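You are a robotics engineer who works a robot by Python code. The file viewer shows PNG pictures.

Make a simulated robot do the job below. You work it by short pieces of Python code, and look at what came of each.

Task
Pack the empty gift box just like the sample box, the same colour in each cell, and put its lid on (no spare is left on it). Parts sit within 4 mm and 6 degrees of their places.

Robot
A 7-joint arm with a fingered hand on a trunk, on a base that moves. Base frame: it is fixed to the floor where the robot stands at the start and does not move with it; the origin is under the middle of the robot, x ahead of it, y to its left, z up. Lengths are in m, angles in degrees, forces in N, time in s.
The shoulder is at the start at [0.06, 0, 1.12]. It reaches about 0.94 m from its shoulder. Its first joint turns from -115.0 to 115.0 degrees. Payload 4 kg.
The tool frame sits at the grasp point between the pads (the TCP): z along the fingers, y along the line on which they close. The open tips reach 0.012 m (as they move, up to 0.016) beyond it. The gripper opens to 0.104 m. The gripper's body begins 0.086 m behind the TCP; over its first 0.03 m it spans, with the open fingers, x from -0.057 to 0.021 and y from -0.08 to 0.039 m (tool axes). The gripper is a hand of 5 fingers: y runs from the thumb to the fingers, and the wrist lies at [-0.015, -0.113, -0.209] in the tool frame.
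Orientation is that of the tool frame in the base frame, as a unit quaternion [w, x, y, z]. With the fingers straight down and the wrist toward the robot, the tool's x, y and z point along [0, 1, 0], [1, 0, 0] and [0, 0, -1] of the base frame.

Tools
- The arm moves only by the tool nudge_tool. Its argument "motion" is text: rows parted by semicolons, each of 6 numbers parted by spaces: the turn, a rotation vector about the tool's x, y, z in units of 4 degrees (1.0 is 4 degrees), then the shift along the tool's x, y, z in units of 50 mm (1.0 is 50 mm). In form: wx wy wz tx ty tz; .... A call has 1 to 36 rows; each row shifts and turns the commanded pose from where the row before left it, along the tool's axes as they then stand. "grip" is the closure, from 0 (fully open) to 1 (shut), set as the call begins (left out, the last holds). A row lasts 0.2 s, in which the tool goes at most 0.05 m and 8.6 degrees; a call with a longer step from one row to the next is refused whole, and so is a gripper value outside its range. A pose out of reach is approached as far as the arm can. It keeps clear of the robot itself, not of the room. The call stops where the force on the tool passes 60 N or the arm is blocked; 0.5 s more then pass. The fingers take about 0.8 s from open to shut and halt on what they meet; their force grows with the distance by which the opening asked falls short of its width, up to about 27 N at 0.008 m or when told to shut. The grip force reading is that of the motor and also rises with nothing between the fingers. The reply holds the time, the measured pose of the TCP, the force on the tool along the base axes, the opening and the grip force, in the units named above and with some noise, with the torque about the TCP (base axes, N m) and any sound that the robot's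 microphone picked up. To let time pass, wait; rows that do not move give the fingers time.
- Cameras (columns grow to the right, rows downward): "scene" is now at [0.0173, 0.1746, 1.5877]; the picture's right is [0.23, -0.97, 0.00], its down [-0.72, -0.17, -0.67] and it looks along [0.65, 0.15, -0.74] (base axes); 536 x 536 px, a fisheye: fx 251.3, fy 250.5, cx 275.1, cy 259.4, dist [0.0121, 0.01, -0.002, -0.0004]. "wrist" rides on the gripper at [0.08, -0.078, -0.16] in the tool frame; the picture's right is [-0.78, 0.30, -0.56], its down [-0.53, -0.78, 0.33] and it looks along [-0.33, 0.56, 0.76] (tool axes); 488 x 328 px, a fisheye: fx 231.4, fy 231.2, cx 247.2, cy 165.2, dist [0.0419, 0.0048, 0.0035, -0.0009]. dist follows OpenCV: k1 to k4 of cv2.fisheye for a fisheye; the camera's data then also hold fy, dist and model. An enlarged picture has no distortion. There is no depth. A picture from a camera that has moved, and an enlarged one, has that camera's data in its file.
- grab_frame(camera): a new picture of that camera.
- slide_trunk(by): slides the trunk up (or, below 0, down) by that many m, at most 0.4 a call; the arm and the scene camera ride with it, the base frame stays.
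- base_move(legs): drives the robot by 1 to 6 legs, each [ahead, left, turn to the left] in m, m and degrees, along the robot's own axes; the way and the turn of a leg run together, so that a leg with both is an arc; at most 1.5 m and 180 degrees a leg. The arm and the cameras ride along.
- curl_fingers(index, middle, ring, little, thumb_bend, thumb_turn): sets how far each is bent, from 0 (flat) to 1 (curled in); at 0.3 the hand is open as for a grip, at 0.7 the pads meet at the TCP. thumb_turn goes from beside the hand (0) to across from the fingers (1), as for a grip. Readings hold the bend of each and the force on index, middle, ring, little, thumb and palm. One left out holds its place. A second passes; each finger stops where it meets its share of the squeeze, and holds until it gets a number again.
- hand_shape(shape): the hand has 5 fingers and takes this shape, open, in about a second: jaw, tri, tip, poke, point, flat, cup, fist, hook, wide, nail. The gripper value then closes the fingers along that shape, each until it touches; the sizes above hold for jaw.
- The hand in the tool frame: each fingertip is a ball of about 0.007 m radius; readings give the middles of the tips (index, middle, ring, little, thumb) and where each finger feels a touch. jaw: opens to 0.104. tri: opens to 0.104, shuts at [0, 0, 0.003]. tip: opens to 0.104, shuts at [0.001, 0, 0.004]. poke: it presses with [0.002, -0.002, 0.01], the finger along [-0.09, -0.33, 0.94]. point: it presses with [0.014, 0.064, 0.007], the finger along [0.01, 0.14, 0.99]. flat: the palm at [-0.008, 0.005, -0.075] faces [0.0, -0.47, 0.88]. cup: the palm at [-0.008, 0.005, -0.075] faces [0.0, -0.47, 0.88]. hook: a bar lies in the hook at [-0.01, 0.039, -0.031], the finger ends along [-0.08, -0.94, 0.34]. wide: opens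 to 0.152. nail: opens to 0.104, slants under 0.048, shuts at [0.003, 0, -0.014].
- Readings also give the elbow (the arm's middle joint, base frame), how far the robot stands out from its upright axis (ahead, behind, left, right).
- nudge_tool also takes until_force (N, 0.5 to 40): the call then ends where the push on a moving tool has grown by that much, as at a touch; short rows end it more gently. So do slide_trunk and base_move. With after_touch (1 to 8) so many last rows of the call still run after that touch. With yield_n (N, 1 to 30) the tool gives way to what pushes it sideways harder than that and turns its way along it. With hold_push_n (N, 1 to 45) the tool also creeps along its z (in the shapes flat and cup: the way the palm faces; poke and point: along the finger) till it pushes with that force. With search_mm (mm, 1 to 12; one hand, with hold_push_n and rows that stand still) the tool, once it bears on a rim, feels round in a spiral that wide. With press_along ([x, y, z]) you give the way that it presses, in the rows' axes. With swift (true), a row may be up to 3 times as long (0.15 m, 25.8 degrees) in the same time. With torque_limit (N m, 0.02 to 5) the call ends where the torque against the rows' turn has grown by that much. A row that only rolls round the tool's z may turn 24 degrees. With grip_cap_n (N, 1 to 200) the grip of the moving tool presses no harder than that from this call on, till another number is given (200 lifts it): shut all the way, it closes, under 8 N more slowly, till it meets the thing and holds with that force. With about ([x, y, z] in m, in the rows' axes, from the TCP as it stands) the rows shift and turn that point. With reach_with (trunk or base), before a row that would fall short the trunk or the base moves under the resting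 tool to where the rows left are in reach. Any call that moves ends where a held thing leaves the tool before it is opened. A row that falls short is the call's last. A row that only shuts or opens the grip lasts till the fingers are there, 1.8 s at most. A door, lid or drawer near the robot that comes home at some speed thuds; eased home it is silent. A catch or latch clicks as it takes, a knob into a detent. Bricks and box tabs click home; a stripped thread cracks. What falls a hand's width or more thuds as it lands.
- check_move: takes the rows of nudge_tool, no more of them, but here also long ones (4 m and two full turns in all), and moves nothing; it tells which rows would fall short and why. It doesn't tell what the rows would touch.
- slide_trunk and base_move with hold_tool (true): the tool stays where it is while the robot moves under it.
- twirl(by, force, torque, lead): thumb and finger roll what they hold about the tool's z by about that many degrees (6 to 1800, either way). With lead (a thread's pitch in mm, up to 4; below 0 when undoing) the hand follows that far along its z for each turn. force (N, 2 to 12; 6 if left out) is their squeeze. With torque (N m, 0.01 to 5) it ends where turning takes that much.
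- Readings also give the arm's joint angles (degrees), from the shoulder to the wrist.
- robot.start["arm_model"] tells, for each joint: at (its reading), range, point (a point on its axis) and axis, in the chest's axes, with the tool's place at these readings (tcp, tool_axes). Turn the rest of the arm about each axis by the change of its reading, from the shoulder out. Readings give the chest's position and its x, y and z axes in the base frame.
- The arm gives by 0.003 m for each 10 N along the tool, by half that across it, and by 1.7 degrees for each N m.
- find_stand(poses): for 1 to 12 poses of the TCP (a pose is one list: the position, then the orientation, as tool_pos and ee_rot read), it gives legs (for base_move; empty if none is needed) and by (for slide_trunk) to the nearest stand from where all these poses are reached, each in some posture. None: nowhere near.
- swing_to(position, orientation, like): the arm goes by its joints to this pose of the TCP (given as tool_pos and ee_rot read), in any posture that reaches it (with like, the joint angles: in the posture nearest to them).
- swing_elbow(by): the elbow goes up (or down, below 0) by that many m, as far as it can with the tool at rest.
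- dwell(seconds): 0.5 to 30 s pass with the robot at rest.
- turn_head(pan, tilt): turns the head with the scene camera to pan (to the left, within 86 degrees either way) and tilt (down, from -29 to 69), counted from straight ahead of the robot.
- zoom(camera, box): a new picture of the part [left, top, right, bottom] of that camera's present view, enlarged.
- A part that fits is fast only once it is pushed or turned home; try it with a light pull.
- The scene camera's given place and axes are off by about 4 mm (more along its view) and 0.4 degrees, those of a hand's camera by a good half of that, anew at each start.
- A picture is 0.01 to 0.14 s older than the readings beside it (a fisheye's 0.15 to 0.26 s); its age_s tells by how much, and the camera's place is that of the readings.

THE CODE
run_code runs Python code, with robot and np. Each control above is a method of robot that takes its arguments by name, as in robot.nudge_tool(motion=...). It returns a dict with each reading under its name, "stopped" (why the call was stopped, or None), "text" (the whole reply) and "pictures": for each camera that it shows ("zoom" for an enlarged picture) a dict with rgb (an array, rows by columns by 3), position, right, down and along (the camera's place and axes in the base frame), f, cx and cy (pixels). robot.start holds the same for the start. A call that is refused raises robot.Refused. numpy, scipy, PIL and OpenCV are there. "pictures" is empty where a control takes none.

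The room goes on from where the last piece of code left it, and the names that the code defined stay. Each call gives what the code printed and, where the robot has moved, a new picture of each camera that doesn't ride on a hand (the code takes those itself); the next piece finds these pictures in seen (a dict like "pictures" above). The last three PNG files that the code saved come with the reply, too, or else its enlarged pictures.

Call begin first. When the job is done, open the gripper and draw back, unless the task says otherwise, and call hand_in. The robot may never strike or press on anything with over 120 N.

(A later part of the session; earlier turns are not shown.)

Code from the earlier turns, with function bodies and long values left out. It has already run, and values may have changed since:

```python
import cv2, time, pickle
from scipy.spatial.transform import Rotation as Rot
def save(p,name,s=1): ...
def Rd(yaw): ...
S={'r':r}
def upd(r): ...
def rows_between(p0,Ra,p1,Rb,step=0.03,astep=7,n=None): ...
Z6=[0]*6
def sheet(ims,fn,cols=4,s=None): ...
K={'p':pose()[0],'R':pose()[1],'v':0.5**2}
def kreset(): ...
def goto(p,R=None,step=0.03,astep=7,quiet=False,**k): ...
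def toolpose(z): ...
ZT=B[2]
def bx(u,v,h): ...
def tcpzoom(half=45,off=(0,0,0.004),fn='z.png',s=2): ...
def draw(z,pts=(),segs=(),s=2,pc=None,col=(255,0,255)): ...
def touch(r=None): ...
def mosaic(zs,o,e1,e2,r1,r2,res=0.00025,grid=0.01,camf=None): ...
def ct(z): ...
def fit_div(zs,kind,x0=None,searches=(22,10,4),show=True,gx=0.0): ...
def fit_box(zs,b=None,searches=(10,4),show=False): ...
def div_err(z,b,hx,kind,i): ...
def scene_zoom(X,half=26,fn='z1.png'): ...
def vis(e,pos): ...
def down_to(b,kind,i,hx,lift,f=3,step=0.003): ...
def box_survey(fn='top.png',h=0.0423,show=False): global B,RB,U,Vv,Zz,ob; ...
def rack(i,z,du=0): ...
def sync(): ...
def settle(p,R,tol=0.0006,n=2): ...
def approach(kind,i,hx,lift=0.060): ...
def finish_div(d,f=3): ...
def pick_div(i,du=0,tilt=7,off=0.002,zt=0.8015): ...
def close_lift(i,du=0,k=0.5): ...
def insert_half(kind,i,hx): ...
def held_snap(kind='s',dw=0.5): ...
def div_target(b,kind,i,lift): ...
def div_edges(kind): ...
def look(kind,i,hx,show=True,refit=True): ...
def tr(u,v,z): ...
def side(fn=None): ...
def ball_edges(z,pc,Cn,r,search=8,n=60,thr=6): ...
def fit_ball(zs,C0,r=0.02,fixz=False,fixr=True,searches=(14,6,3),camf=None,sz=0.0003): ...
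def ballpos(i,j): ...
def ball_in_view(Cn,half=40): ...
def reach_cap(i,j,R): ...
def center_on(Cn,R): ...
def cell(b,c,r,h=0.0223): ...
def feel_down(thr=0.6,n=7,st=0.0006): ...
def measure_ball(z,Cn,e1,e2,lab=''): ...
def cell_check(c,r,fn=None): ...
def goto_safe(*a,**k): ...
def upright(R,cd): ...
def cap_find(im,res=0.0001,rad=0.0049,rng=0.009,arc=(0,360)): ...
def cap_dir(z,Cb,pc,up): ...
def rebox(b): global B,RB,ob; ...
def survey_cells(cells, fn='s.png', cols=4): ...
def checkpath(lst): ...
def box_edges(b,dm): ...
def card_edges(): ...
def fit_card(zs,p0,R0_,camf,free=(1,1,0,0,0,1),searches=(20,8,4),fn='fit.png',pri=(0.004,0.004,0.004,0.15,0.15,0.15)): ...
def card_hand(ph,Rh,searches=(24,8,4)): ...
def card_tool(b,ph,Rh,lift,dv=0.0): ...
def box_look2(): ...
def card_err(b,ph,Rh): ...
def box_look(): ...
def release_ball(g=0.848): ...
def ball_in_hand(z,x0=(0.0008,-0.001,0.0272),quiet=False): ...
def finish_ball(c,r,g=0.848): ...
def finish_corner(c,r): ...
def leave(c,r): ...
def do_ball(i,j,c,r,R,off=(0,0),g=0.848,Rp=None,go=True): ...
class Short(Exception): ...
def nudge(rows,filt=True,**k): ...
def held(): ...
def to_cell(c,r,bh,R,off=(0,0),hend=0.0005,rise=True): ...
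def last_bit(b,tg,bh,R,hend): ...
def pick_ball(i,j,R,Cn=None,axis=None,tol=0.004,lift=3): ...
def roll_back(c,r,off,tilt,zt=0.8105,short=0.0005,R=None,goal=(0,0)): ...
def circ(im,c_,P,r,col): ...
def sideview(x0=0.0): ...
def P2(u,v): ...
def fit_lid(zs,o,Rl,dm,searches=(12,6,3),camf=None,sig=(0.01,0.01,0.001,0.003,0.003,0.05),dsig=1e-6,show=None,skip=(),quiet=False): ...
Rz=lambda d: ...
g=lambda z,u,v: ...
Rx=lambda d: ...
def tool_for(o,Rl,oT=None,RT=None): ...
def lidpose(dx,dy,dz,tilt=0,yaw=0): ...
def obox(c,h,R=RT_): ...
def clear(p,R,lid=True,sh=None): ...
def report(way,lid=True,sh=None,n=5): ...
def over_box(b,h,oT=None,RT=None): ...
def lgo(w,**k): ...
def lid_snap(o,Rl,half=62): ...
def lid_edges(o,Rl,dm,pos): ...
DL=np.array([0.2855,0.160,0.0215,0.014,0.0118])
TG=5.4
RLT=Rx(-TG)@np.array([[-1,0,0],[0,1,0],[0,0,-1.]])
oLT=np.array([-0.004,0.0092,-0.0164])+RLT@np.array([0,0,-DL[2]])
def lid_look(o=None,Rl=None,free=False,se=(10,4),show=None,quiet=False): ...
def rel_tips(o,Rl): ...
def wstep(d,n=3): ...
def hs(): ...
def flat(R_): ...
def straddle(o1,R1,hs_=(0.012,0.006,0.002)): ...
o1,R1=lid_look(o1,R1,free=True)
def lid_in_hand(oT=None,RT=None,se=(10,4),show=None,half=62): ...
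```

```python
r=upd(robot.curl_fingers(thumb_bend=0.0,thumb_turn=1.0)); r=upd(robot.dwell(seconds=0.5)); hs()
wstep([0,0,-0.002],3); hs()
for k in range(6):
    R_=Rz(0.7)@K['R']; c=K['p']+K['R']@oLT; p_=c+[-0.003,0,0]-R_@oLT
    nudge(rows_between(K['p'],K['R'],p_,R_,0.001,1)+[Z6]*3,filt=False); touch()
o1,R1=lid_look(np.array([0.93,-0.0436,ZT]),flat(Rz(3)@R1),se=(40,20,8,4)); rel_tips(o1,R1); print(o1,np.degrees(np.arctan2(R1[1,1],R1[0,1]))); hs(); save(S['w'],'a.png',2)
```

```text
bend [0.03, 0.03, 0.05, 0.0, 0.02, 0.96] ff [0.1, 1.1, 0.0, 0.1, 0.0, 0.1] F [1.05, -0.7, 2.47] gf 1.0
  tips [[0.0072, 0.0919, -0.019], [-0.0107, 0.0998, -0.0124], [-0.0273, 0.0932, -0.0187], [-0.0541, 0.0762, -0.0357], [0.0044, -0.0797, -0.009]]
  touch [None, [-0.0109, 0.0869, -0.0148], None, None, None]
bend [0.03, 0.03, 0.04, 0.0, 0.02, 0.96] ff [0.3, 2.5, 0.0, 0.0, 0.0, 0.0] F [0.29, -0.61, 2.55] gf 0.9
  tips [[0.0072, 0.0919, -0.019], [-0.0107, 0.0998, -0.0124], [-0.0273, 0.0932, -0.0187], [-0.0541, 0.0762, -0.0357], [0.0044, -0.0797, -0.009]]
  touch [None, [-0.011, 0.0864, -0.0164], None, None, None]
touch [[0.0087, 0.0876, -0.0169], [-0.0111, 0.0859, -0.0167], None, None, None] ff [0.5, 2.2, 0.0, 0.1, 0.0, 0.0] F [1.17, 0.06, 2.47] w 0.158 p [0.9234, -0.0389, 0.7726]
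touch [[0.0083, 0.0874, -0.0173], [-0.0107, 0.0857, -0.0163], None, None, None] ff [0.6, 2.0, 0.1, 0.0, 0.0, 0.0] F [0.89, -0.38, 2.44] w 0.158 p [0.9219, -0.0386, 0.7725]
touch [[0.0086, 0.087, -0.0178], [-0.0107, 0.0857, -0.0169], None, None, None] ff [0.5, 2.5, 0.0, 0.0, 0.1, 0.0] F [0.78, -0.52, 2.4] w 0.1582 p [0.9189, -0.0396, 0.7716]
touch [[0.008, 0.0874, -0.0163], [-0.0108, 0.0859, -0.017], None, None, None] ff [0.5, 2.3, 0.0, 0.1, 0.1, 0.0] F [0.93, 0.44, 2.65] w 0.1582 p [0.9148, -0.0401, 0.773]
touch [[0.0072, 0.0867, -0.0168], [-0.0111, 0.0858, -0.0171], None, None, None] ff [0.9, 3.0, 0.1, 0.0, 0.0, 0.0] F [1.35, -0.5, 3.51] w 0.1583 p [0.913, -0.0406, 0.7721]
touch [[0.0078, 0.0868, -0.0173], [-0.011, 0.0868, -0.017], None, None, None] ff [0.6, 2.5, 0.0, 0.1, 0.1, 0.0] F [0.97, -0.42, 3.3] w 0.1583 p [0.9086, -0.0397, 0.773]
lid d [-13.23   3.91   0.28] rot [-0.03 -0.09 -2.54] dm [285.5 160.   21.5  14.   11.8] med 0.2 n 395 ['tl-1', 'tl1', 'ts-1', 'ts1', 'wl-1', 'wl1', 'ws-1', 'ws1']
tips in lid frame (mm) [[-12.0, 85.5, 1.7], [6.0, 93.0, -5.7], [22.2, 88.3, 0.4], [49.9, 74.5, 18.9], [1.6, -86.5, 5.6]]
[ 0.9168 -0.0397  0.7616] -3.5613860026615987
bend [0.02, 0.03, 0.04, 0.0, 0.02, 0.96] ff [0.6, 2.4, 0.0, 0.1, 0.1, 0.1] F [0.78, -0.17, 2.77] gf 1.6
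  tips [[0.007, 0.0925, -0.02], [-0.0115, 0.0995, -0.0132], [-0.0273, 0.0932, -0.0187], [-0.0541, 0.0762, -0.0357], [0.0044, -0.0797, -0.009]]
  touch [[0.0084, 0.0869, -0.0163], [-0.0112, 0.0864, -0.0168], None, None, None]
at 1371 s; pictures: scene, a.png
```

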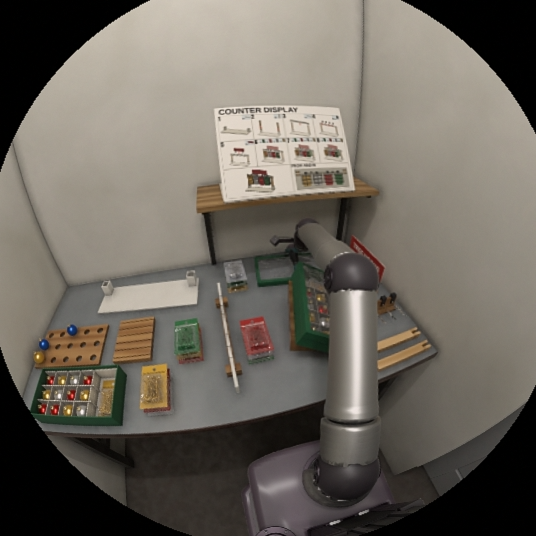

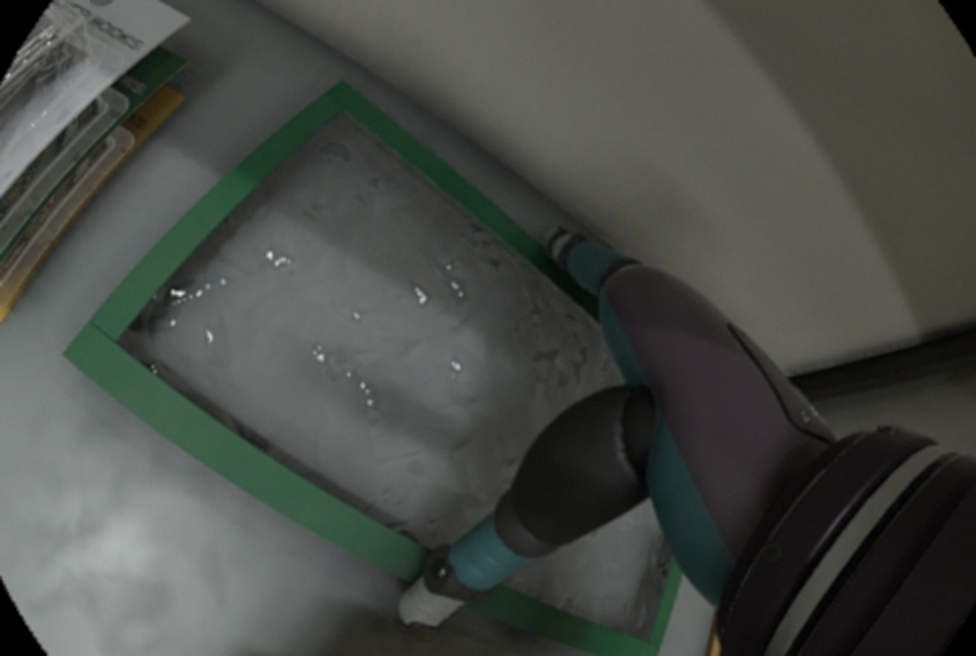

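```python
oL,RL=o1.copy(),flat(R1); oL[2]=ZT
def set_grasp(ne,fe,x0):
    global TG,RLT,oLT
    ne,fe=np.array(ne)/1000,np.array(fe)/1000; TG=np.degrees(np.arctan2(ne[1]-fe[1],fe[0]-ne[0]))
    RLT=Rx(-TG)@np.array([[-1,0,0],[0,1,0],[0,0,-1.]]); oLT=np.r_[x0,0.5*(ne+fe)]+RLT@np.array([0,0,-DL[2]]); print('TG',TG,oLT)
wstep([0.001,0,0.004],0); wstep([0.002,0,0.012],1); touch()
set_grasp((-69.4,-9),(90.5,-12),-0.005)
lgo((0.002,0,0.026,0,0),step=0.004,astep=1.5)
r=upd(robot.curl_fingers(index=0.1,middle=0.1,ring=0.1,thumb_bend=0.15,thumb_turn=1.0)); hs()
r=upd(robot.curl_fingers(index=0,middle=0,ring=0,thumb_bend=0,thumb_turn=1.0)); hs()
o1,R1=straddle(oL,RL,(0.012,0.005,0.001)); hs()
```

```text
touch None ff [0.0, 0.0, 0.0, 0.1, 0.1, 0.0] F [-0.4, 0.7, -0.4] w 0.1572 p [0.9114, -0.0398, 0.7859]
TG 1.0748416169344597 [-0.005  0.011  0.011]
t1374 p [ 0.9064 -0.0334  0.7974] yaw -3.2 z [-0.028  0.004 -1.   ] F [0.2, 0.0, -0.3] T [-0.02, 0.01, -0.01] w 0.1578 gf 0.1 ff [0.0, 0.0, 0.1, 0.1, 0.0, 0.1] stop None
   j [13.5, 49.4, 9.6, 54.5, -5.5, 41.1, -3.1] el [0.4561, -0.0114, 1.0931] chest 0.8629 [('sample', 25), ('shelf', 35), ('wall', 37)]
bend [0.11, 0.04, 0.1, 0.0, 0.23, 0.97] ff [0.0, 0.0, 0.0, 0.0, 0.1, 0.0] F [-0.3, 0.21, -0.33] gf 0.0
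  tips [[0.0103, 0.0849, -0.0131], [-0.0108, 0.099, -0.0114], [-0.0311, 0.0863, -0.0127], [-0.0541, 0.0762, -0.0357], [0.0004, -0.0724, -0.0025]]
  touch None
bend [0.01, 0.0, 0.03, 0.0, 0.06, 0.99] ff [0.0, 0.1, 0.1, 0.0, 0.0, 0.0] F [-0.02, -0.05, 0.16] gf 0.1
  tips [[0.0116, 0.095, -0.0234], [-0.0113, 0.1061, -0.0179], [-0.0318, 0.0956, -0.0221], [-0.0541, 0.0762, -0.0357], [0.002, -0.0784, -0.0072]]
  touch None
tips in lid frame (mm) [[-18.3, 86.7, 23.8], [3.7, 96.8, 17.1], [25.3, 86.2, 20.1], [47.7, 67.3, 34.1], [-7.5, -88.2, 8.8]]
touch None ff [0.0, 0.1, 0.1, 0.1, 0.0, 0.0] F [-0.4, 0.09, 0.16] w 0.1605 p [0.9071, -0.0337, 0.7818]
tips in lid frame (mm) [[-16.5, 85.3, 18.5], [5.7, 95.2, 11.8], [27.1, 84.5, 14.8], [49.3, 65.3, 28.9], [-7.2, -89.7, 3.4]]
touch None ff [0.0, 0.0, 0.0, 0.1, 0.0, 0.1] F [-0.1, 0.11, -0.27] w 0.1605 p [0.9042, -0.034, 0.7779]
tips in lid frame (mm) [[-17.9, 84.2, 14.1], [4.2, 94.2, 7.4], [25.7, 83.6, 10.5], [48.0, 64.5, 24.5], [-10.3, -90.5, -1.0]]
touch None ff [0.0, 0.0, 0.1, 0.0, 0.0, 0.0] F [-0.29, -0.44, 0.06] w 0.1603 p [0.9054, -0.0341, 0.7731]
bend [0.0, 0.0, 0.03, 0.0, 0.03, 0.94] ff [0.0, 0.0, 0.1, 0.0, 0.0, 0.0] F [-0.29, -0.44, 0.06] gf 0.1
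  tips [[0.0118, 0.0962, -0.0258], [-0.0103, 0.1063, -0.0193], [-0.0318, 0.0956, -0.0221], [-0.0541, 0.0762, -0.0357], [0.0043, -0.0782, -0.007]]
  touch None
at 1385 s; pictures: scene, 2810_zoom.png, 2811_zoom.png, 2812_zoom.png
```

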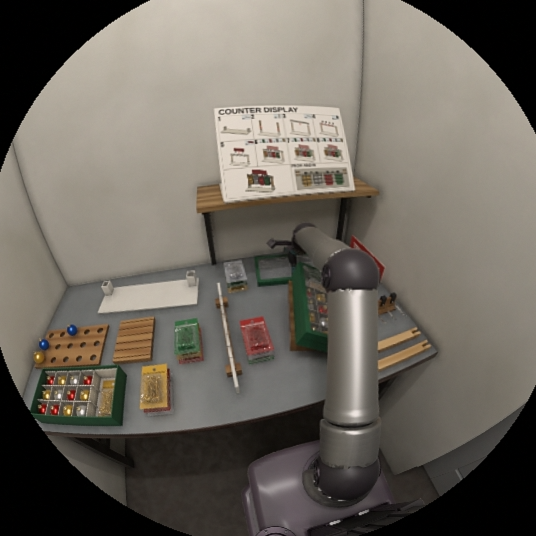

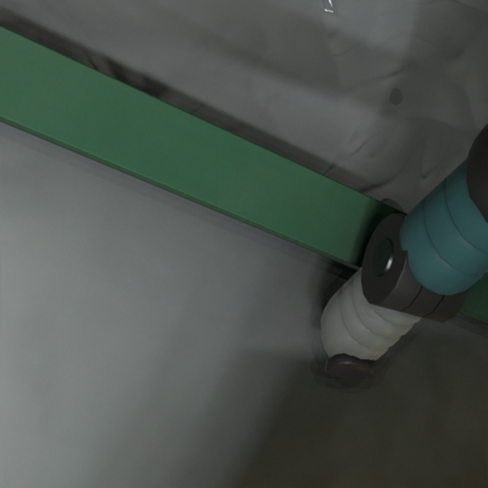

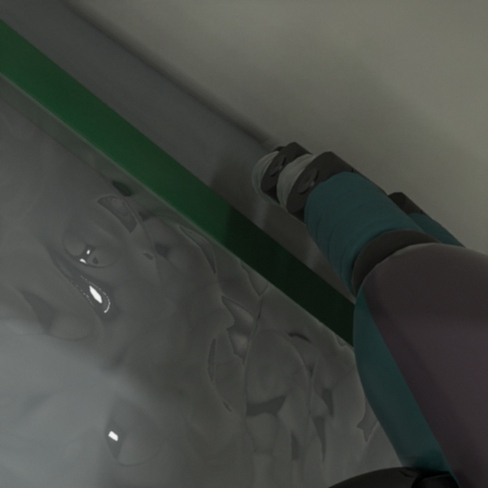

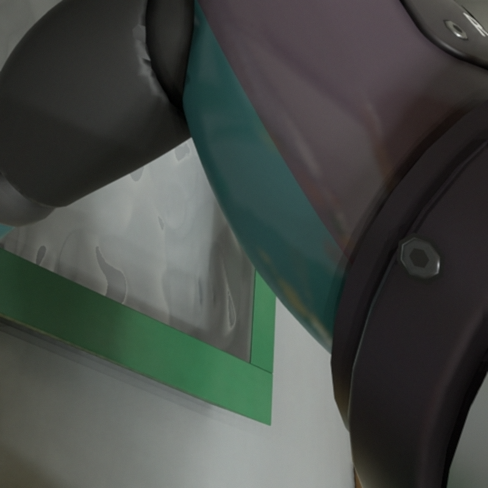

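```python
set_grasp((-69.6,-9.3),(90.3,-14.8),-0.005)
o1,R1=straddle(o1,R1,(0.0,)); hs()
r=upd(robot.curl_fingers(middle=0.25,thumb_bend=0.1,thumb_turn=1.0)); hs()
r=upd(robot.dwell(seconds=1.0)); hs()
S['oT'],S['RT']=K['R'].T@(o1-K['p']),K['R'].T@R1
lid_in_hand(); hs()
```

```text
TG 1.9699974857132088 [-0.005   0.0111  0.0094]
tips in lid frame (mm) [[-16.8, 83.4, 11.3], [5.3, 93.2, 4.5], [26.8, 82.6, 7.6], [49.0, 63.5, 21.8], [-10.2, -91.1, -1.6]]
touch None ff [0.0, 0.0, 0.0, 0.0, 0.1, 0.1] F [-0.05, 0.37, 0.11] w 0.1603 p [0.9083, -0.0371, 0.7713]
bend [0.0, 0.0, 0.03, 0.0, 0.03, 0.94] ff [0.0, 0.0, 0.0, 0.0, 0.1, 0.1] F [-0.05, 0.37, 0.11] gf 0.1
  tips [[0.0118, 0.0962, -0.0258], [-0.0103, 0.1063, -0.0193], [-0.0318, 0.0956, -0.0221], [-0.0541, 0.0762, -0.0357], [0.0046, -0.0778, -0.0076]]
  touch None
bend [0.0, 0.06, 0.03, 0.0, 0.1, 0.97] ff [0.0, 2.9, 0.0, 0.0, 2.9, 0.0] F [0.16, -0.25, 0.85] gf 2.6
  tips [[0.0118, 0.0962, -0.0258], [-0.0118, 0.0983, -0.0116], [-0.0318, 0.0956, -0.0221], [-0.0541, 0.0762, -0.0357], [0.0025, -0.0771, -0.0059]]
  touch [None, [-0.0109, 0.092, -0.0122], None, None, [0.0031, -0.0677, -0.0078]]
bend [0.0, 0.06, 0.03, 0.0, 0.13, 0.99] ff [0.1, 3.1, 0.0, 0.1, 3.4, 0.0] F [0.0, 0.65, 2.79] gf 3.1
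  tips [[0.0118, 0.0962, -0.0258], [-0.0118, 0.0983, -0.0116], [-0.0318, 0.0956, -0.0221], [-0.0541, 0.0762, -0.0357], [0.0024, -0.0773, -0.0073]]
  touch [None, [-0.012, 0.092, -0.0122], None, None, [0.0029, -0.068, -0.006]]
in hand [-5.01 12.57 11.  ] rot [-0.25  0.04 -0.9 ] | world [ 0.9195 -0.0414  0.7609] slope u,v [-0.02 -0.02] yaw -4.58
bend [0.0, 0.06, 0.03, 0.0, 0.13, 0.99] ff [0.0, 3.0, 0.0, 0.0, 3.4, 0.1] F [-0.03, 0.61, 2.77] gf 3.2
  tips [[0.0118, 0.0962, -0.0258], [-0.0118, 0.0983, -0.0116], [-0.0318, 0.0956, -0.0221], [-0.0541, 0.0762, -0.0357], [0.0024, -0.0773, -0.0073]]
  touch [None, [-0.0118, 0.0922, -0.0115], None, None, [0.0033, -0.0685, -0.0067]]
at 1390 s; pictures: scene, 2829_zoom.png, 2830_zoom.png, 2831_zoom.png
```

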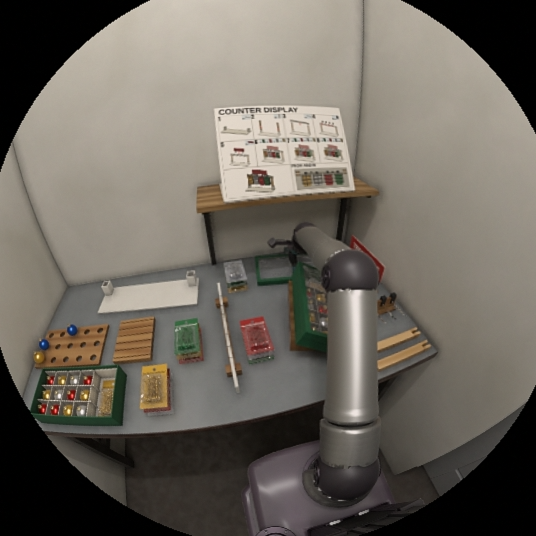

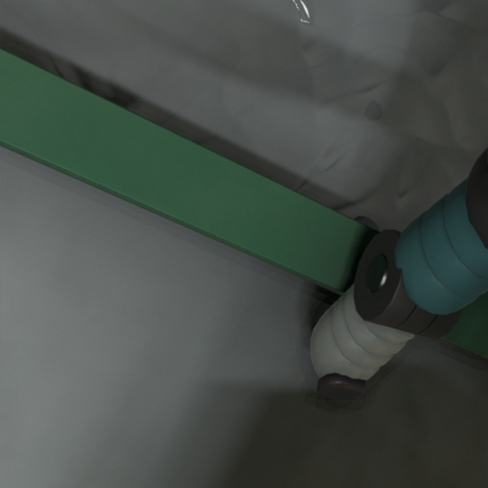

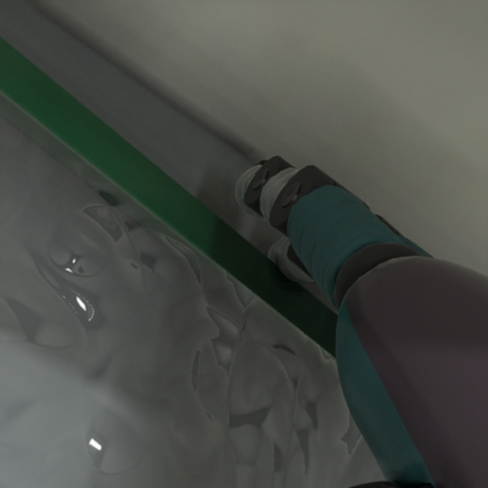

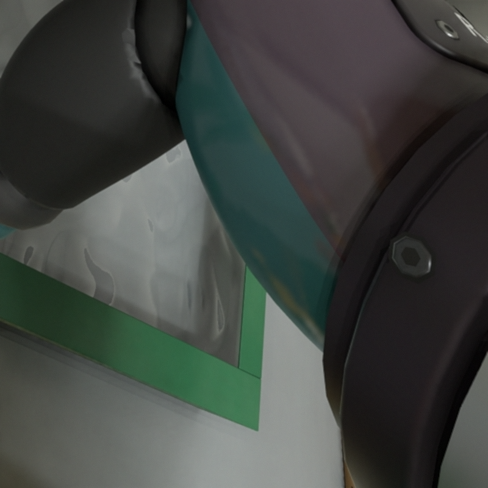

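```python
for k in range(6):
    r=wstep([0,0,0.001],3); touch()
    if r['stopped']: print(r['stopped']); break
lid_in_hand(); hs()
```

```text
touch [None, [-0.012, 0.0917, -0.0115], None, None, [0.0028, -0.0674, -0.0061]] ff [0.1, 3.0, 0.0, 0.0, 3.0, 0.0] F [-0.07, 0.17, 2.94] w 0.1589 p [0.9072, -0.0357, 0.7727]
touch [None, [-0.0117, 0.0922, -0.0109], None, None, [0.0031, -0.0688, -0.0062]] ff [0.0, 2.4, 0.0, 0.0, 2.9, 0.0] F [-0.61, 0.63, 1.79] w 0.1588 p [0.9077, -0.035, 0.7745]
touch [None, [-0.012, 0.0925, -0.0101], None, None, [0.0031, -0.0672, -0.0057]] ff [0.0, 2.5, 0.0, 0.0, 2.2, 0.0] F [0.04, 0.17, 1.03] w 0.1589 p [0.9079, -0.0358, 0.7742]
touch [None, [-0.0121, 0.0906, -0.01], None, None, [0.0015, -0.0686, -0.0039]] ff [0.0, 1.9, 0.1, 0.1, 1.9, 0.1] F [-0.05, -0.23, 0.37] w 0.1586 p [0.9073, -0.0335, 0.7759]
touch [None, [-0.0115, 0.0897, -0.0086], None, None, [0.0012, -0.0701, -0.0029]] ff [0.0, 1.7, 0.1, 0.1, 1.5, 0.1] F [-0.07, -0.09, 0.58] w 0.1585 p [0.9075, -0.0345, 0.777]
touch [None, [-0.0119, 0.0901, -0.0092], None, None, [0.0027, -0.07, -0.0017]] ff [0.0, 1.3, 0.0, 0.0, 1.3, 0.1] F [-0.1, -0.01, 0.16] w 0.1584 p [0.9089, -0.0343, 0.7781]
in hand [-5.16 10.9  15.14] rot [ 0.48 -0.06 -0.76] | world [ 0.9181 -0.041   0.7616] slope u,v [0.08 0.65] yaw -4.46
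bend [0.0, 0.08, 0.03, 0.0, 0.15, 0.99] ff [0.0, 1.5, 0.0, 0.0, 1.6, 0.0] F [-0.14, -0.04, 0.41] gf 1.0
  tips [[0.0118, 0.0962, -0.0258], [-0.0118, 0.0956, -0.01], [-0.0318, 0.0956, -0.0221], [-0.0541, 0.0762, -0.0357], [0.0012, -0.0758, -0.0058]]
  touch [None, [-0.0105, 0.0902, -0.0092], None, None, [0.0017, -0.0698, -0.0016]]
at 1396 s; pictures: scene, 2843_zoom.png, 2844_zoom.png, 2845_zoom.png
```

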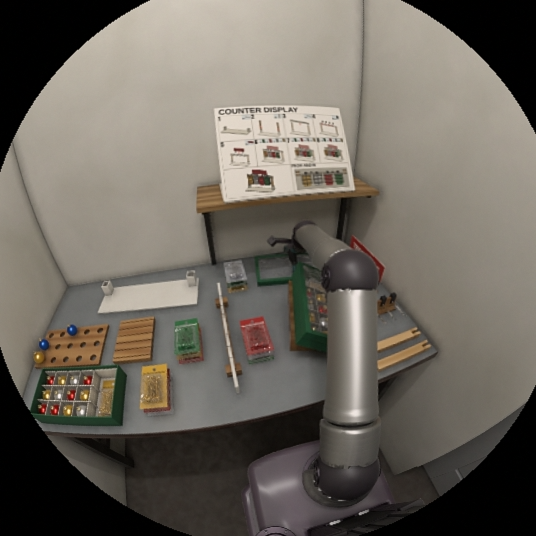

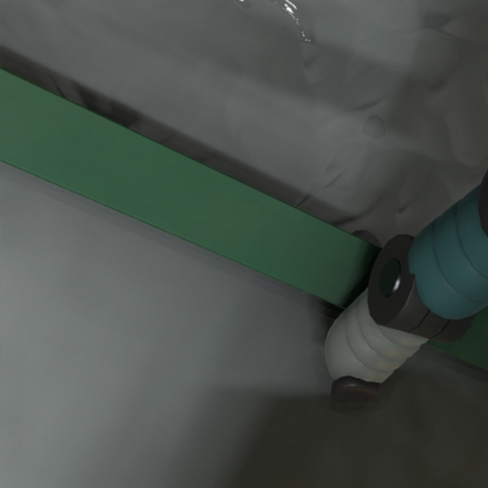

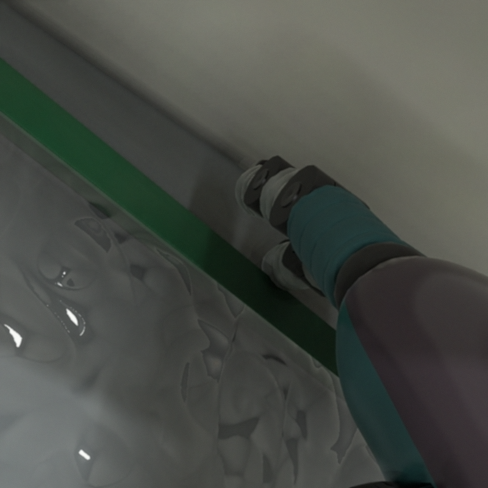

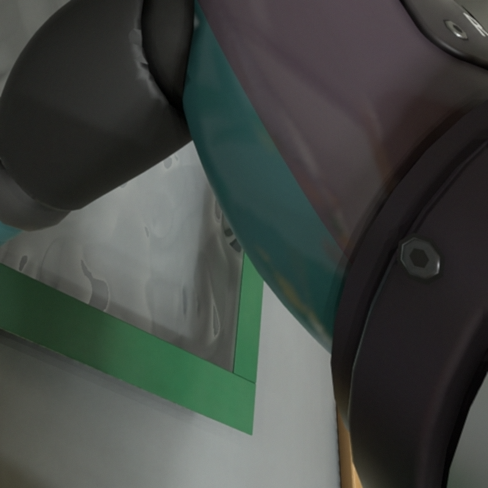

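```python
wstep([0,0,-0.002],2)
r=upd(robot.curl_fingers(middle=0.0,thumb_bend=0.0,thumb_turn=1.0)); hs()
wstep([0,0,0.004],0); wstep([0,0,0.016],1); touch()
o1,R1=lid_look(o1,R1,se=(16,8,4)); oL,RL=o1.copy(),flat(R1); oL[2]=ZT; print(oL,np.degrees(np.arctan2(R1[1,1],R1[0,1])))
Rp=Rd(0)
for p_ in ([0.905,-0.035,0.81],[0.90,0.08,0.83],[0.79,0.085,0.83],[0.79,0.085,0.775]):
    c,L,j6=clear(np.array(p_),Rp,False); print(p_,round(L,2),round(j6),[(k_,int(v*1000)) for k_,v in sorted(c.items(),key=lambda t:t[1])[:4]])
```

```text
bend [0.0, 0.01, 0.03, 0.0, 0.04, 0.96] ff [0.0, 0.0, 0.0, 0.0, 0.0, 0.1] F [-0.13, 0.21, 0.31] gf 0.0
  tips [[0.0118, 0.0962, -0.0258], [-0.0108, 0.1055, -0.0179], [-0.0318, 0.0956, -0.0221], [-0.0541, 0.0762, -0.0357], [0.004, -0.0776, -0.0068]]
  touch None
touch None ff [0.0, 0.1, 0.1, 0.0, 0.0, 0.1] F [-0.1, -0.8, -0.2] w 0.1603 p [0.9092, -0.0355, 0.7947]
lid d [ 0.5   1.51 -0.24] rot [-0.01 -0.02 -1.3 ] dm [285.5 160.   21.5  14.   11.8] med 0.17 n 451 ['tl-1', 'tl1', 'ts-1', 'ts1', 'wl-1', 'wl1', 'ws-1', 'ws1']
[ 0.9215 -0.0415  0.7614] -4.821712400781402
[0.905, -0.035, 0.81] 0.62 41 [('sample', 19), ('shelf', 34), ('stand', 37), ('wall', 39)]
[0.9, 0.08, 0.83] 0.61 41 [('shelf', 21), ('poster', 33), ('wall', 36), ('silver', 42)]
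[0.79, 0.085, 0.83] 0.51 30 [('red', 11), ('silver', 38), ('sample', 45), ('stand', 47)]
[0.79, 0.085, 0.775] 0.49 22 [('red', 10), ('sample', 21), ('silver', 25), ('stand', 29)]
at 1399 s; pictures: scene, 2855_zoom.png, 2856_zoom.png, 2857_zoom.png
```

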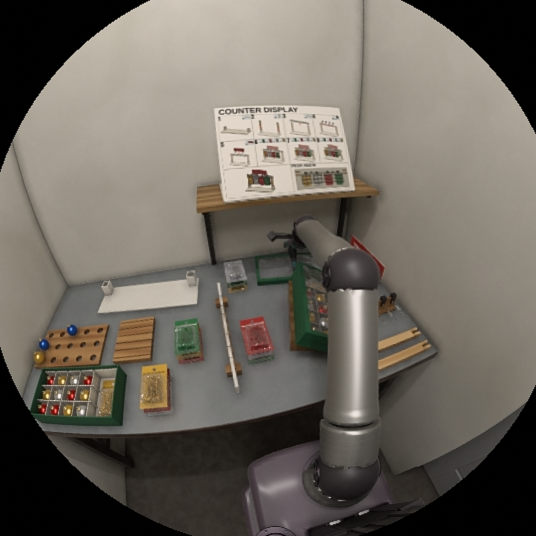

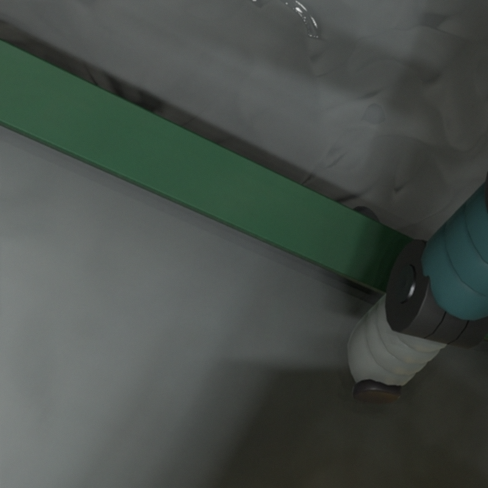

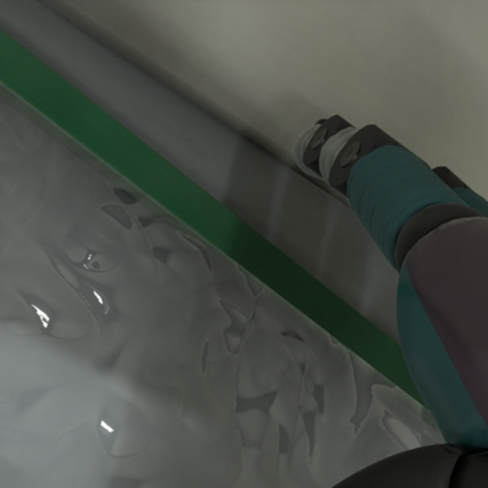

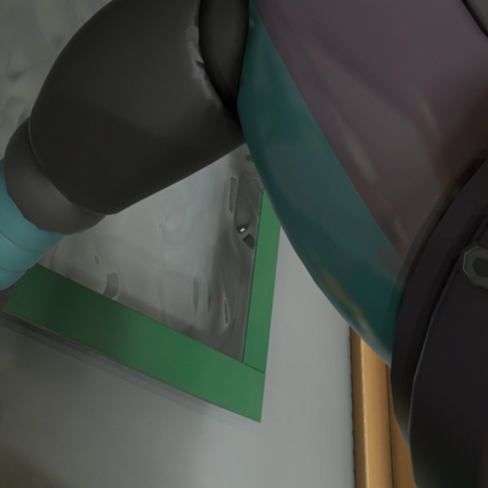

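```python
goto([0.905,-0.03,0.815],Rp,step=0.01,quiet=True); goto([0.90,0.04,0.825],Rp,step=0.015,quiet=True)
r=upd(robot.hand_shape(shape='poke')); r=nudge([Z6]*3,grip_cap_n=200); print(r['fingertips'])
goto([0.86,0.10,0.83],Rp,step=0.015,quiet=True); goto([0.775,0.10,0.82],Rp,step=0.015,quiet=True); goto([0.775,0.10,0.778],Rp,step=0.005,until_force=2)
for k in range(14):
    r=wstep([0,0,-0.001],2)
    if r['mean force'][2]>3.5: break
touch()
for k in range(8):
    r=wstep([0.0015,0,0],2); f=np.array(r['mean force']); print(f,round(np.hypot(*f[:2])/max(f[2],0.1),2),r['finger forces'][0],r.get('touch',[0])[0],r['tool_pos'])
for k in range(10):
    r=wstep([-0.0015,0,0],2); f=np.array(r['mean force']); print(f,round(np.hypot(*f[:2])/max(f[2],0.1),2),r['finger forces'][0],r.get('touch',[0])[0],r['tool_pos'])
```

```text
[[0.0032, -0.0013, 0.0027], [-0.0083, -0.0035, -0.0475], [-0.025, -0.0071, -0.0544], [-0.0364, -0.0095, -0.0623], [0.0058, -0.0038, -0.0403]]
t1410 p [0.775  0.1008 0.7792] yaw -0.2 z [-0.001  0.001 -1.   ] F [-0.6, 0.9, 0.2] T [0.0, 0.0, 0.04] w 0.0002 gf 0.1 ff [0.0, 0.0, 0.0, 0.0, 0.0, 0.0] stop None
touch [[0.005, 0.0033, 0.0105], None, None, None, None] ff [5.2, 0.0, 0.1, 0.0, 0.0, 0.0] F [0.67, 0.3, 4.52] w 0.0002 p [0.7746, 0.1013, 0.7712]
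[0.25 0.19 5.05] 0.06 4.7 [0.0044, 0.0032, 0.0099] [0.7765, 0.1008, 0.7701]
[-1.28  0.22  4.27] 0.3 4.2 [0.0049, 0.0015, 0.0099] [0.7771, 0.1008, 0.7698]
[-1.63 -0.26  4.7 ] 0.35 5.1 [0.0048, 0.0033, 0.0097] [0.7786, 0.1012, 0.7689]
[-1.45 -0.37  5.91] 0.25 5.1 [0.0054, 0.0062, 0.0109] [0.7817, 0.1017, 0.7718]
[-0.99 -0.02  5.15] 0.19 5.1 [0.005, 0.005, 0.0106] [0.7816, 0.1004, 0.7706]
[-1.72  1.01  5.46] 0.37 5.6 [0.0048, 0.0054, 0.0108] [0.7818, 0.1003, 0.7706]
[-1.69 -0.02  5.32] 0.32 5.6 [0.0047, 0.0038, 0.0113] [0.7847, 0.1004, 0.7705]
[-1.98 -0.18  6.52] 0.3 6.5 [0.0041, 0.0042, 0.0113] [0.7853, 0.1006, 0.7715]
[-1.66  0.02  6.35] 0.26 6.0 [0.0049, 0.0054, 0.0109] [0.7859, 0.1024, 0.772]
[-0.18  0.25  5.43] 0.06 2.7 [0.0048, 0.0067, 0.0114] [0.7833, 0.1008, 0.7712]
[0.73 0.03 4.82] 0.15 5.2 [0.0059, 0.0065, 0.0118] [0.7813, 0.1018, 0.7718]
[0.61 0.27 2.56] 0.26 2.4 [0.0053, 0.0026, 0.0099] [0.7801, 0.1004, 0.7706]
[-1.21  0.48  4.17] 0.31 5.0 [0.0052, 0.0042, 0.0113] [0.7776, 0.1001, 0.7704]
[-0.44  0.31  6.22] 0.09 5.8 [0.0056, 0.0051, 0.011] [0.7753, 0.1015, 0.7704]
[0.96 1.64 5.55] 0.34 6.0 [0.0044, 0.006, 0.0109] [0.7771, 0.1013, 0.7704]
[1.27 0.85 6.3 ] 0.24 5.7 [0.0041, 0.0047, 0.0121] [0.7751, 0.1016, 0.7726]
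[ 1.84 -0.01  4.36] 0.42 3.0 [0.0055, 0.0029, 0.01] [0.7724, 0.1003, 0.7711]
[0.31 0.59 5.12] 0.13 5.9 [0.0043, 0.0038, 0.0107] [0.7721, 0.1019, 0.7702]
at 1435 s; pictures: scene
```

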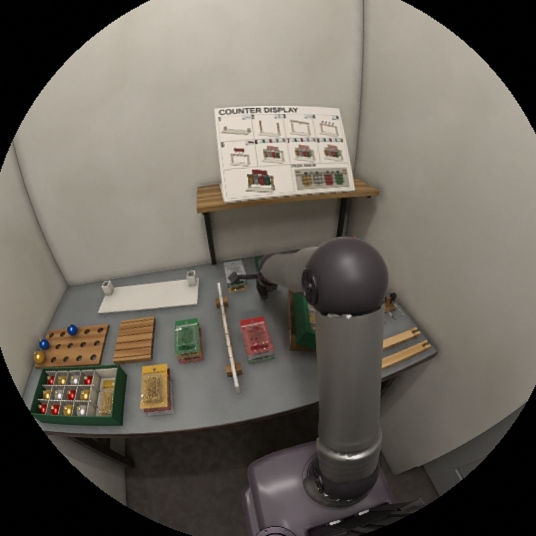

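```python
def slide(d,thr,n=6):
    rows=[[0,0,0,*(K['R'].T@np.array(d)/n/0.05)]]*n; f0=S['r'].get('mean force',S['r']['wrist_force']); p0=np.array(S['r']['tool_pos'])
    r=nudge(rows,until_force=thr,filt=False) if thr else nudge(rows,filt=False)
    print('thr',thr,'f0',f0,'F',r['wrist_force'],'moved',((np.array(r['tool_pos'])-p0)*1000).round(1),'ff',r['finger forces'][0],r['fingertips'][0],r['stopped'])
    if r['stopped']: print(r['text'][:300])
    r=upd(robot.dwell(seconds=0.5)); print('   then',r['mean force']); kreset()
slide([0,0.018,0],None,3)
slide([0,-0.018,0],None,3)
slide([0,0.018,0],3.0)
```

```text
thr None f0 [0.31, 0.59, 5.12] F [0.0, -2.0, 6.6] moved [ 0.6 14.4 -0.3] ff 6.5 [0.0013, 0.0004, 0.0028] None
   then [-0.46, -2.52, 7.0]
thr None f0 [-0.46, -2.52, 7.0] F [-0.1, 2.4, 6.3] moved [ -1.7 -14.4   1.6] ff 5.9 [0.0022, 0.0006, 0.0034] None
   then [-0.03, 1.91, 5.9]
thr 3.0 f0 [-0.03, 1.91, 5.9] F [-0.6, 1.2, 3.8] moved [-0.3  1.7 -0.3] ff 3.9 [0.0018, 0.0018, 0.0029] stopped in row 3: the force on the tool changed by as much as was asked; the commanded pose now lies on the row's line, as far along as the tool got
time: 1439.8
tool_pos: [0.7707, 0.1035, 0.7712]
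ee_rot: [0.0, 0.708, 0.706, 0.001]
wrist_force: [-0.6, 1.2, 3.8]
torque: [0.02, -0.03, 0.01]
gripper_width: 0.0002
gripper_force: 0.1
shape: poke
bend: [0.7, 0.93, 0.95, 0.96, 1.0, 1.0]
finger forces: [3.9, 0.0, 0.1, 0.0, 0.0, 0.0]
fingertips: [[0.0018
   then [-0.27, 0.99, 4.63]
at 1440 s; pictures: scene
```

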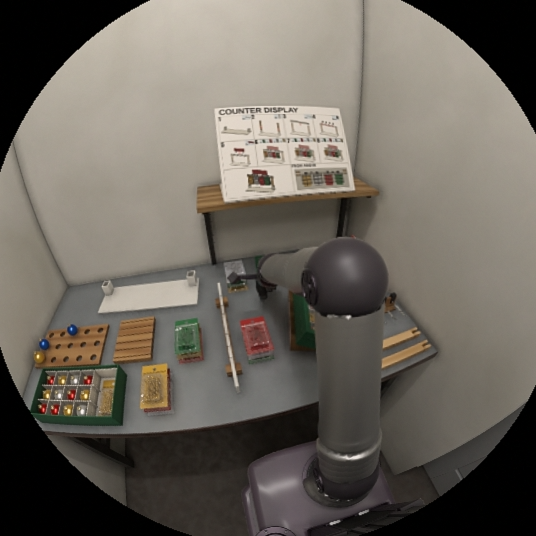

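```python
goto([0.772,0.10,0.80],Rp,step=0.008,quiet=True); goto([0.74,0.12,0.88],Rp,quiet=True); goto([0.62,0.35,1.0],Rd(30),quiet=True)
checkpath([([0.58,0.48,1.06],Rd(115))])
goto([0.58,0.48,1.06],Rd(115)); print(S['r']['joint angles'])
r=robot.turn_head(pan=25,tilt=28); upd(r); kreset()
ims=[]
def shot(lab):
    r=upd(robot.dwell(seconds=0.5)); print(lab,r['bend'],(np.array(r['fingertips'])*1000).round(1).tolist())
    im=np.ascontiguousarray(sideview(-0.011)); cv2.putText(im,lab,(400,640),0,1.5,(255,255,0),2); ims.append(im)
upd(robot.hand_shape(shape='cup'))
for g in (0,0.15,0.3,0.45): nudge([Z6]*4,grip=g); shot('cup %.2f'%g)
upd(robot.hand_shape(shape='hook')); nudge([Z6]*4,grip=0); shot('hook 0')
upd(robot.hand_shape(shape='flat')); nudge([Z6]*4,grip=0); shot('flat 0')
for g in (0.15,0.3): nudge([Z6]*4,grip=g); shot('flat %.2f'%g)
sheet(ims,'a.png',cols=3,s=0.55)
```

```text
5 every row is in reach
fingertips at the last pose, as now bent (base frame): [[0.578, 0.478, 1.057], [0.59, 0.48, 1.107], [0.606, 0.484, 1.115], [0.617, 0.488, 1.122], [0.576, 0.475, 1.101]]
t1449 p [0.5801 0.4824 1.0592] yaw 114.8 z [ 0.002 -0.002 -1.   ] F [-0.2, -0.1, -0.3] T [0.03, 0.02, 0.0] w 0.0002 gf 0.2 ff [0.0, 0.0, 0.1, 0.1, 0.0, 0.0] stop None
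[-28.6, 44.1, 36.4, 23.0, 7.8, 100.2, -59.7]
cup 0.00 [0.0, 0.0, 0.0, 0.0, 0.75, 0.25] [[19.9, 99.5, -29.3], [-8.7, 109.6, -23.6], [-38.0, 99.6, -28.1], [-64.4, 77.0, -40.3], [54.2, 40.2, -35.3]]
cup 0.15 [0.0, 0.0, 0.02, 0.02, 0.34, 0.25] [[19.2, 95.4, -24.2], [-8.1, 106.1, -18.4], [-36.8, 94.1, -19.8], [-63.1, 72.4, -33.7], [53.9, 40.5, -35.3]]
cup 0.30 [0.05, 0.04, 0.04, 0.07, 0.74, 0.25] [[18.2, 91.2, -18.9], [-9.2, 101.2, -13.0], [-36.5, 93.3, -18.0], [-62.4, 69.2, -29.5], [53.0, 39.7, -34.7]]
cup 0.45 [0.1, 0.07, 0.08, 0.14, 0.81, 0.25] [[16.8, 85.9, -15.4], [-8.9, 95.7, -9.2], [-35.7, 87.8, -14.1], [-61.6, 66.2, -27.7], [53.0, 40.6, -34.8]]
hook 0 [0.59, 0.52, 0.57, 0.67, 0.76, 0.13] [[8.0, 33.2, -17.2], [-10.6, 37.8, -9.5], [-27.9, 32.2, -15.5], [-46.6, 20.4, -30.4], [50.5, 49.8, -42.0]]
flat 0 [0.0, 0.0, 0.0, 0.01, 0.7, 0.0] [[11.9, 96.6, -24.8], [-10.7, 105.5, -19.2], [-32.5, 97.3, -23.7], [-55.2, 74.9, -35.4], [39.3, 56.9, -47.5]]
flat 0.15 [0.0, 0.0, 0.0, 0.01, 0.7, 0.0] [[11.9, 96.6, -24.8], [-10.7, 105.5, -19.2], [-32.5, 97.3, -23.7], [-55.2, 74.9, -35.4], [39.3, 56.9, -47.5]]
flat 0.30 [0.0, 0.0, 0.0, 0.01, 0.7, 0.0] [[11.9, 96.6, -24.8], [-10.7, 105.5, -19.2], [-32.5, 97.3, -23.7], [-55.2, 74.9, -35.4], [39.3, 56.9, -47.5]]
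at 1478 s; pictures: scene, z1.png, a.png
```

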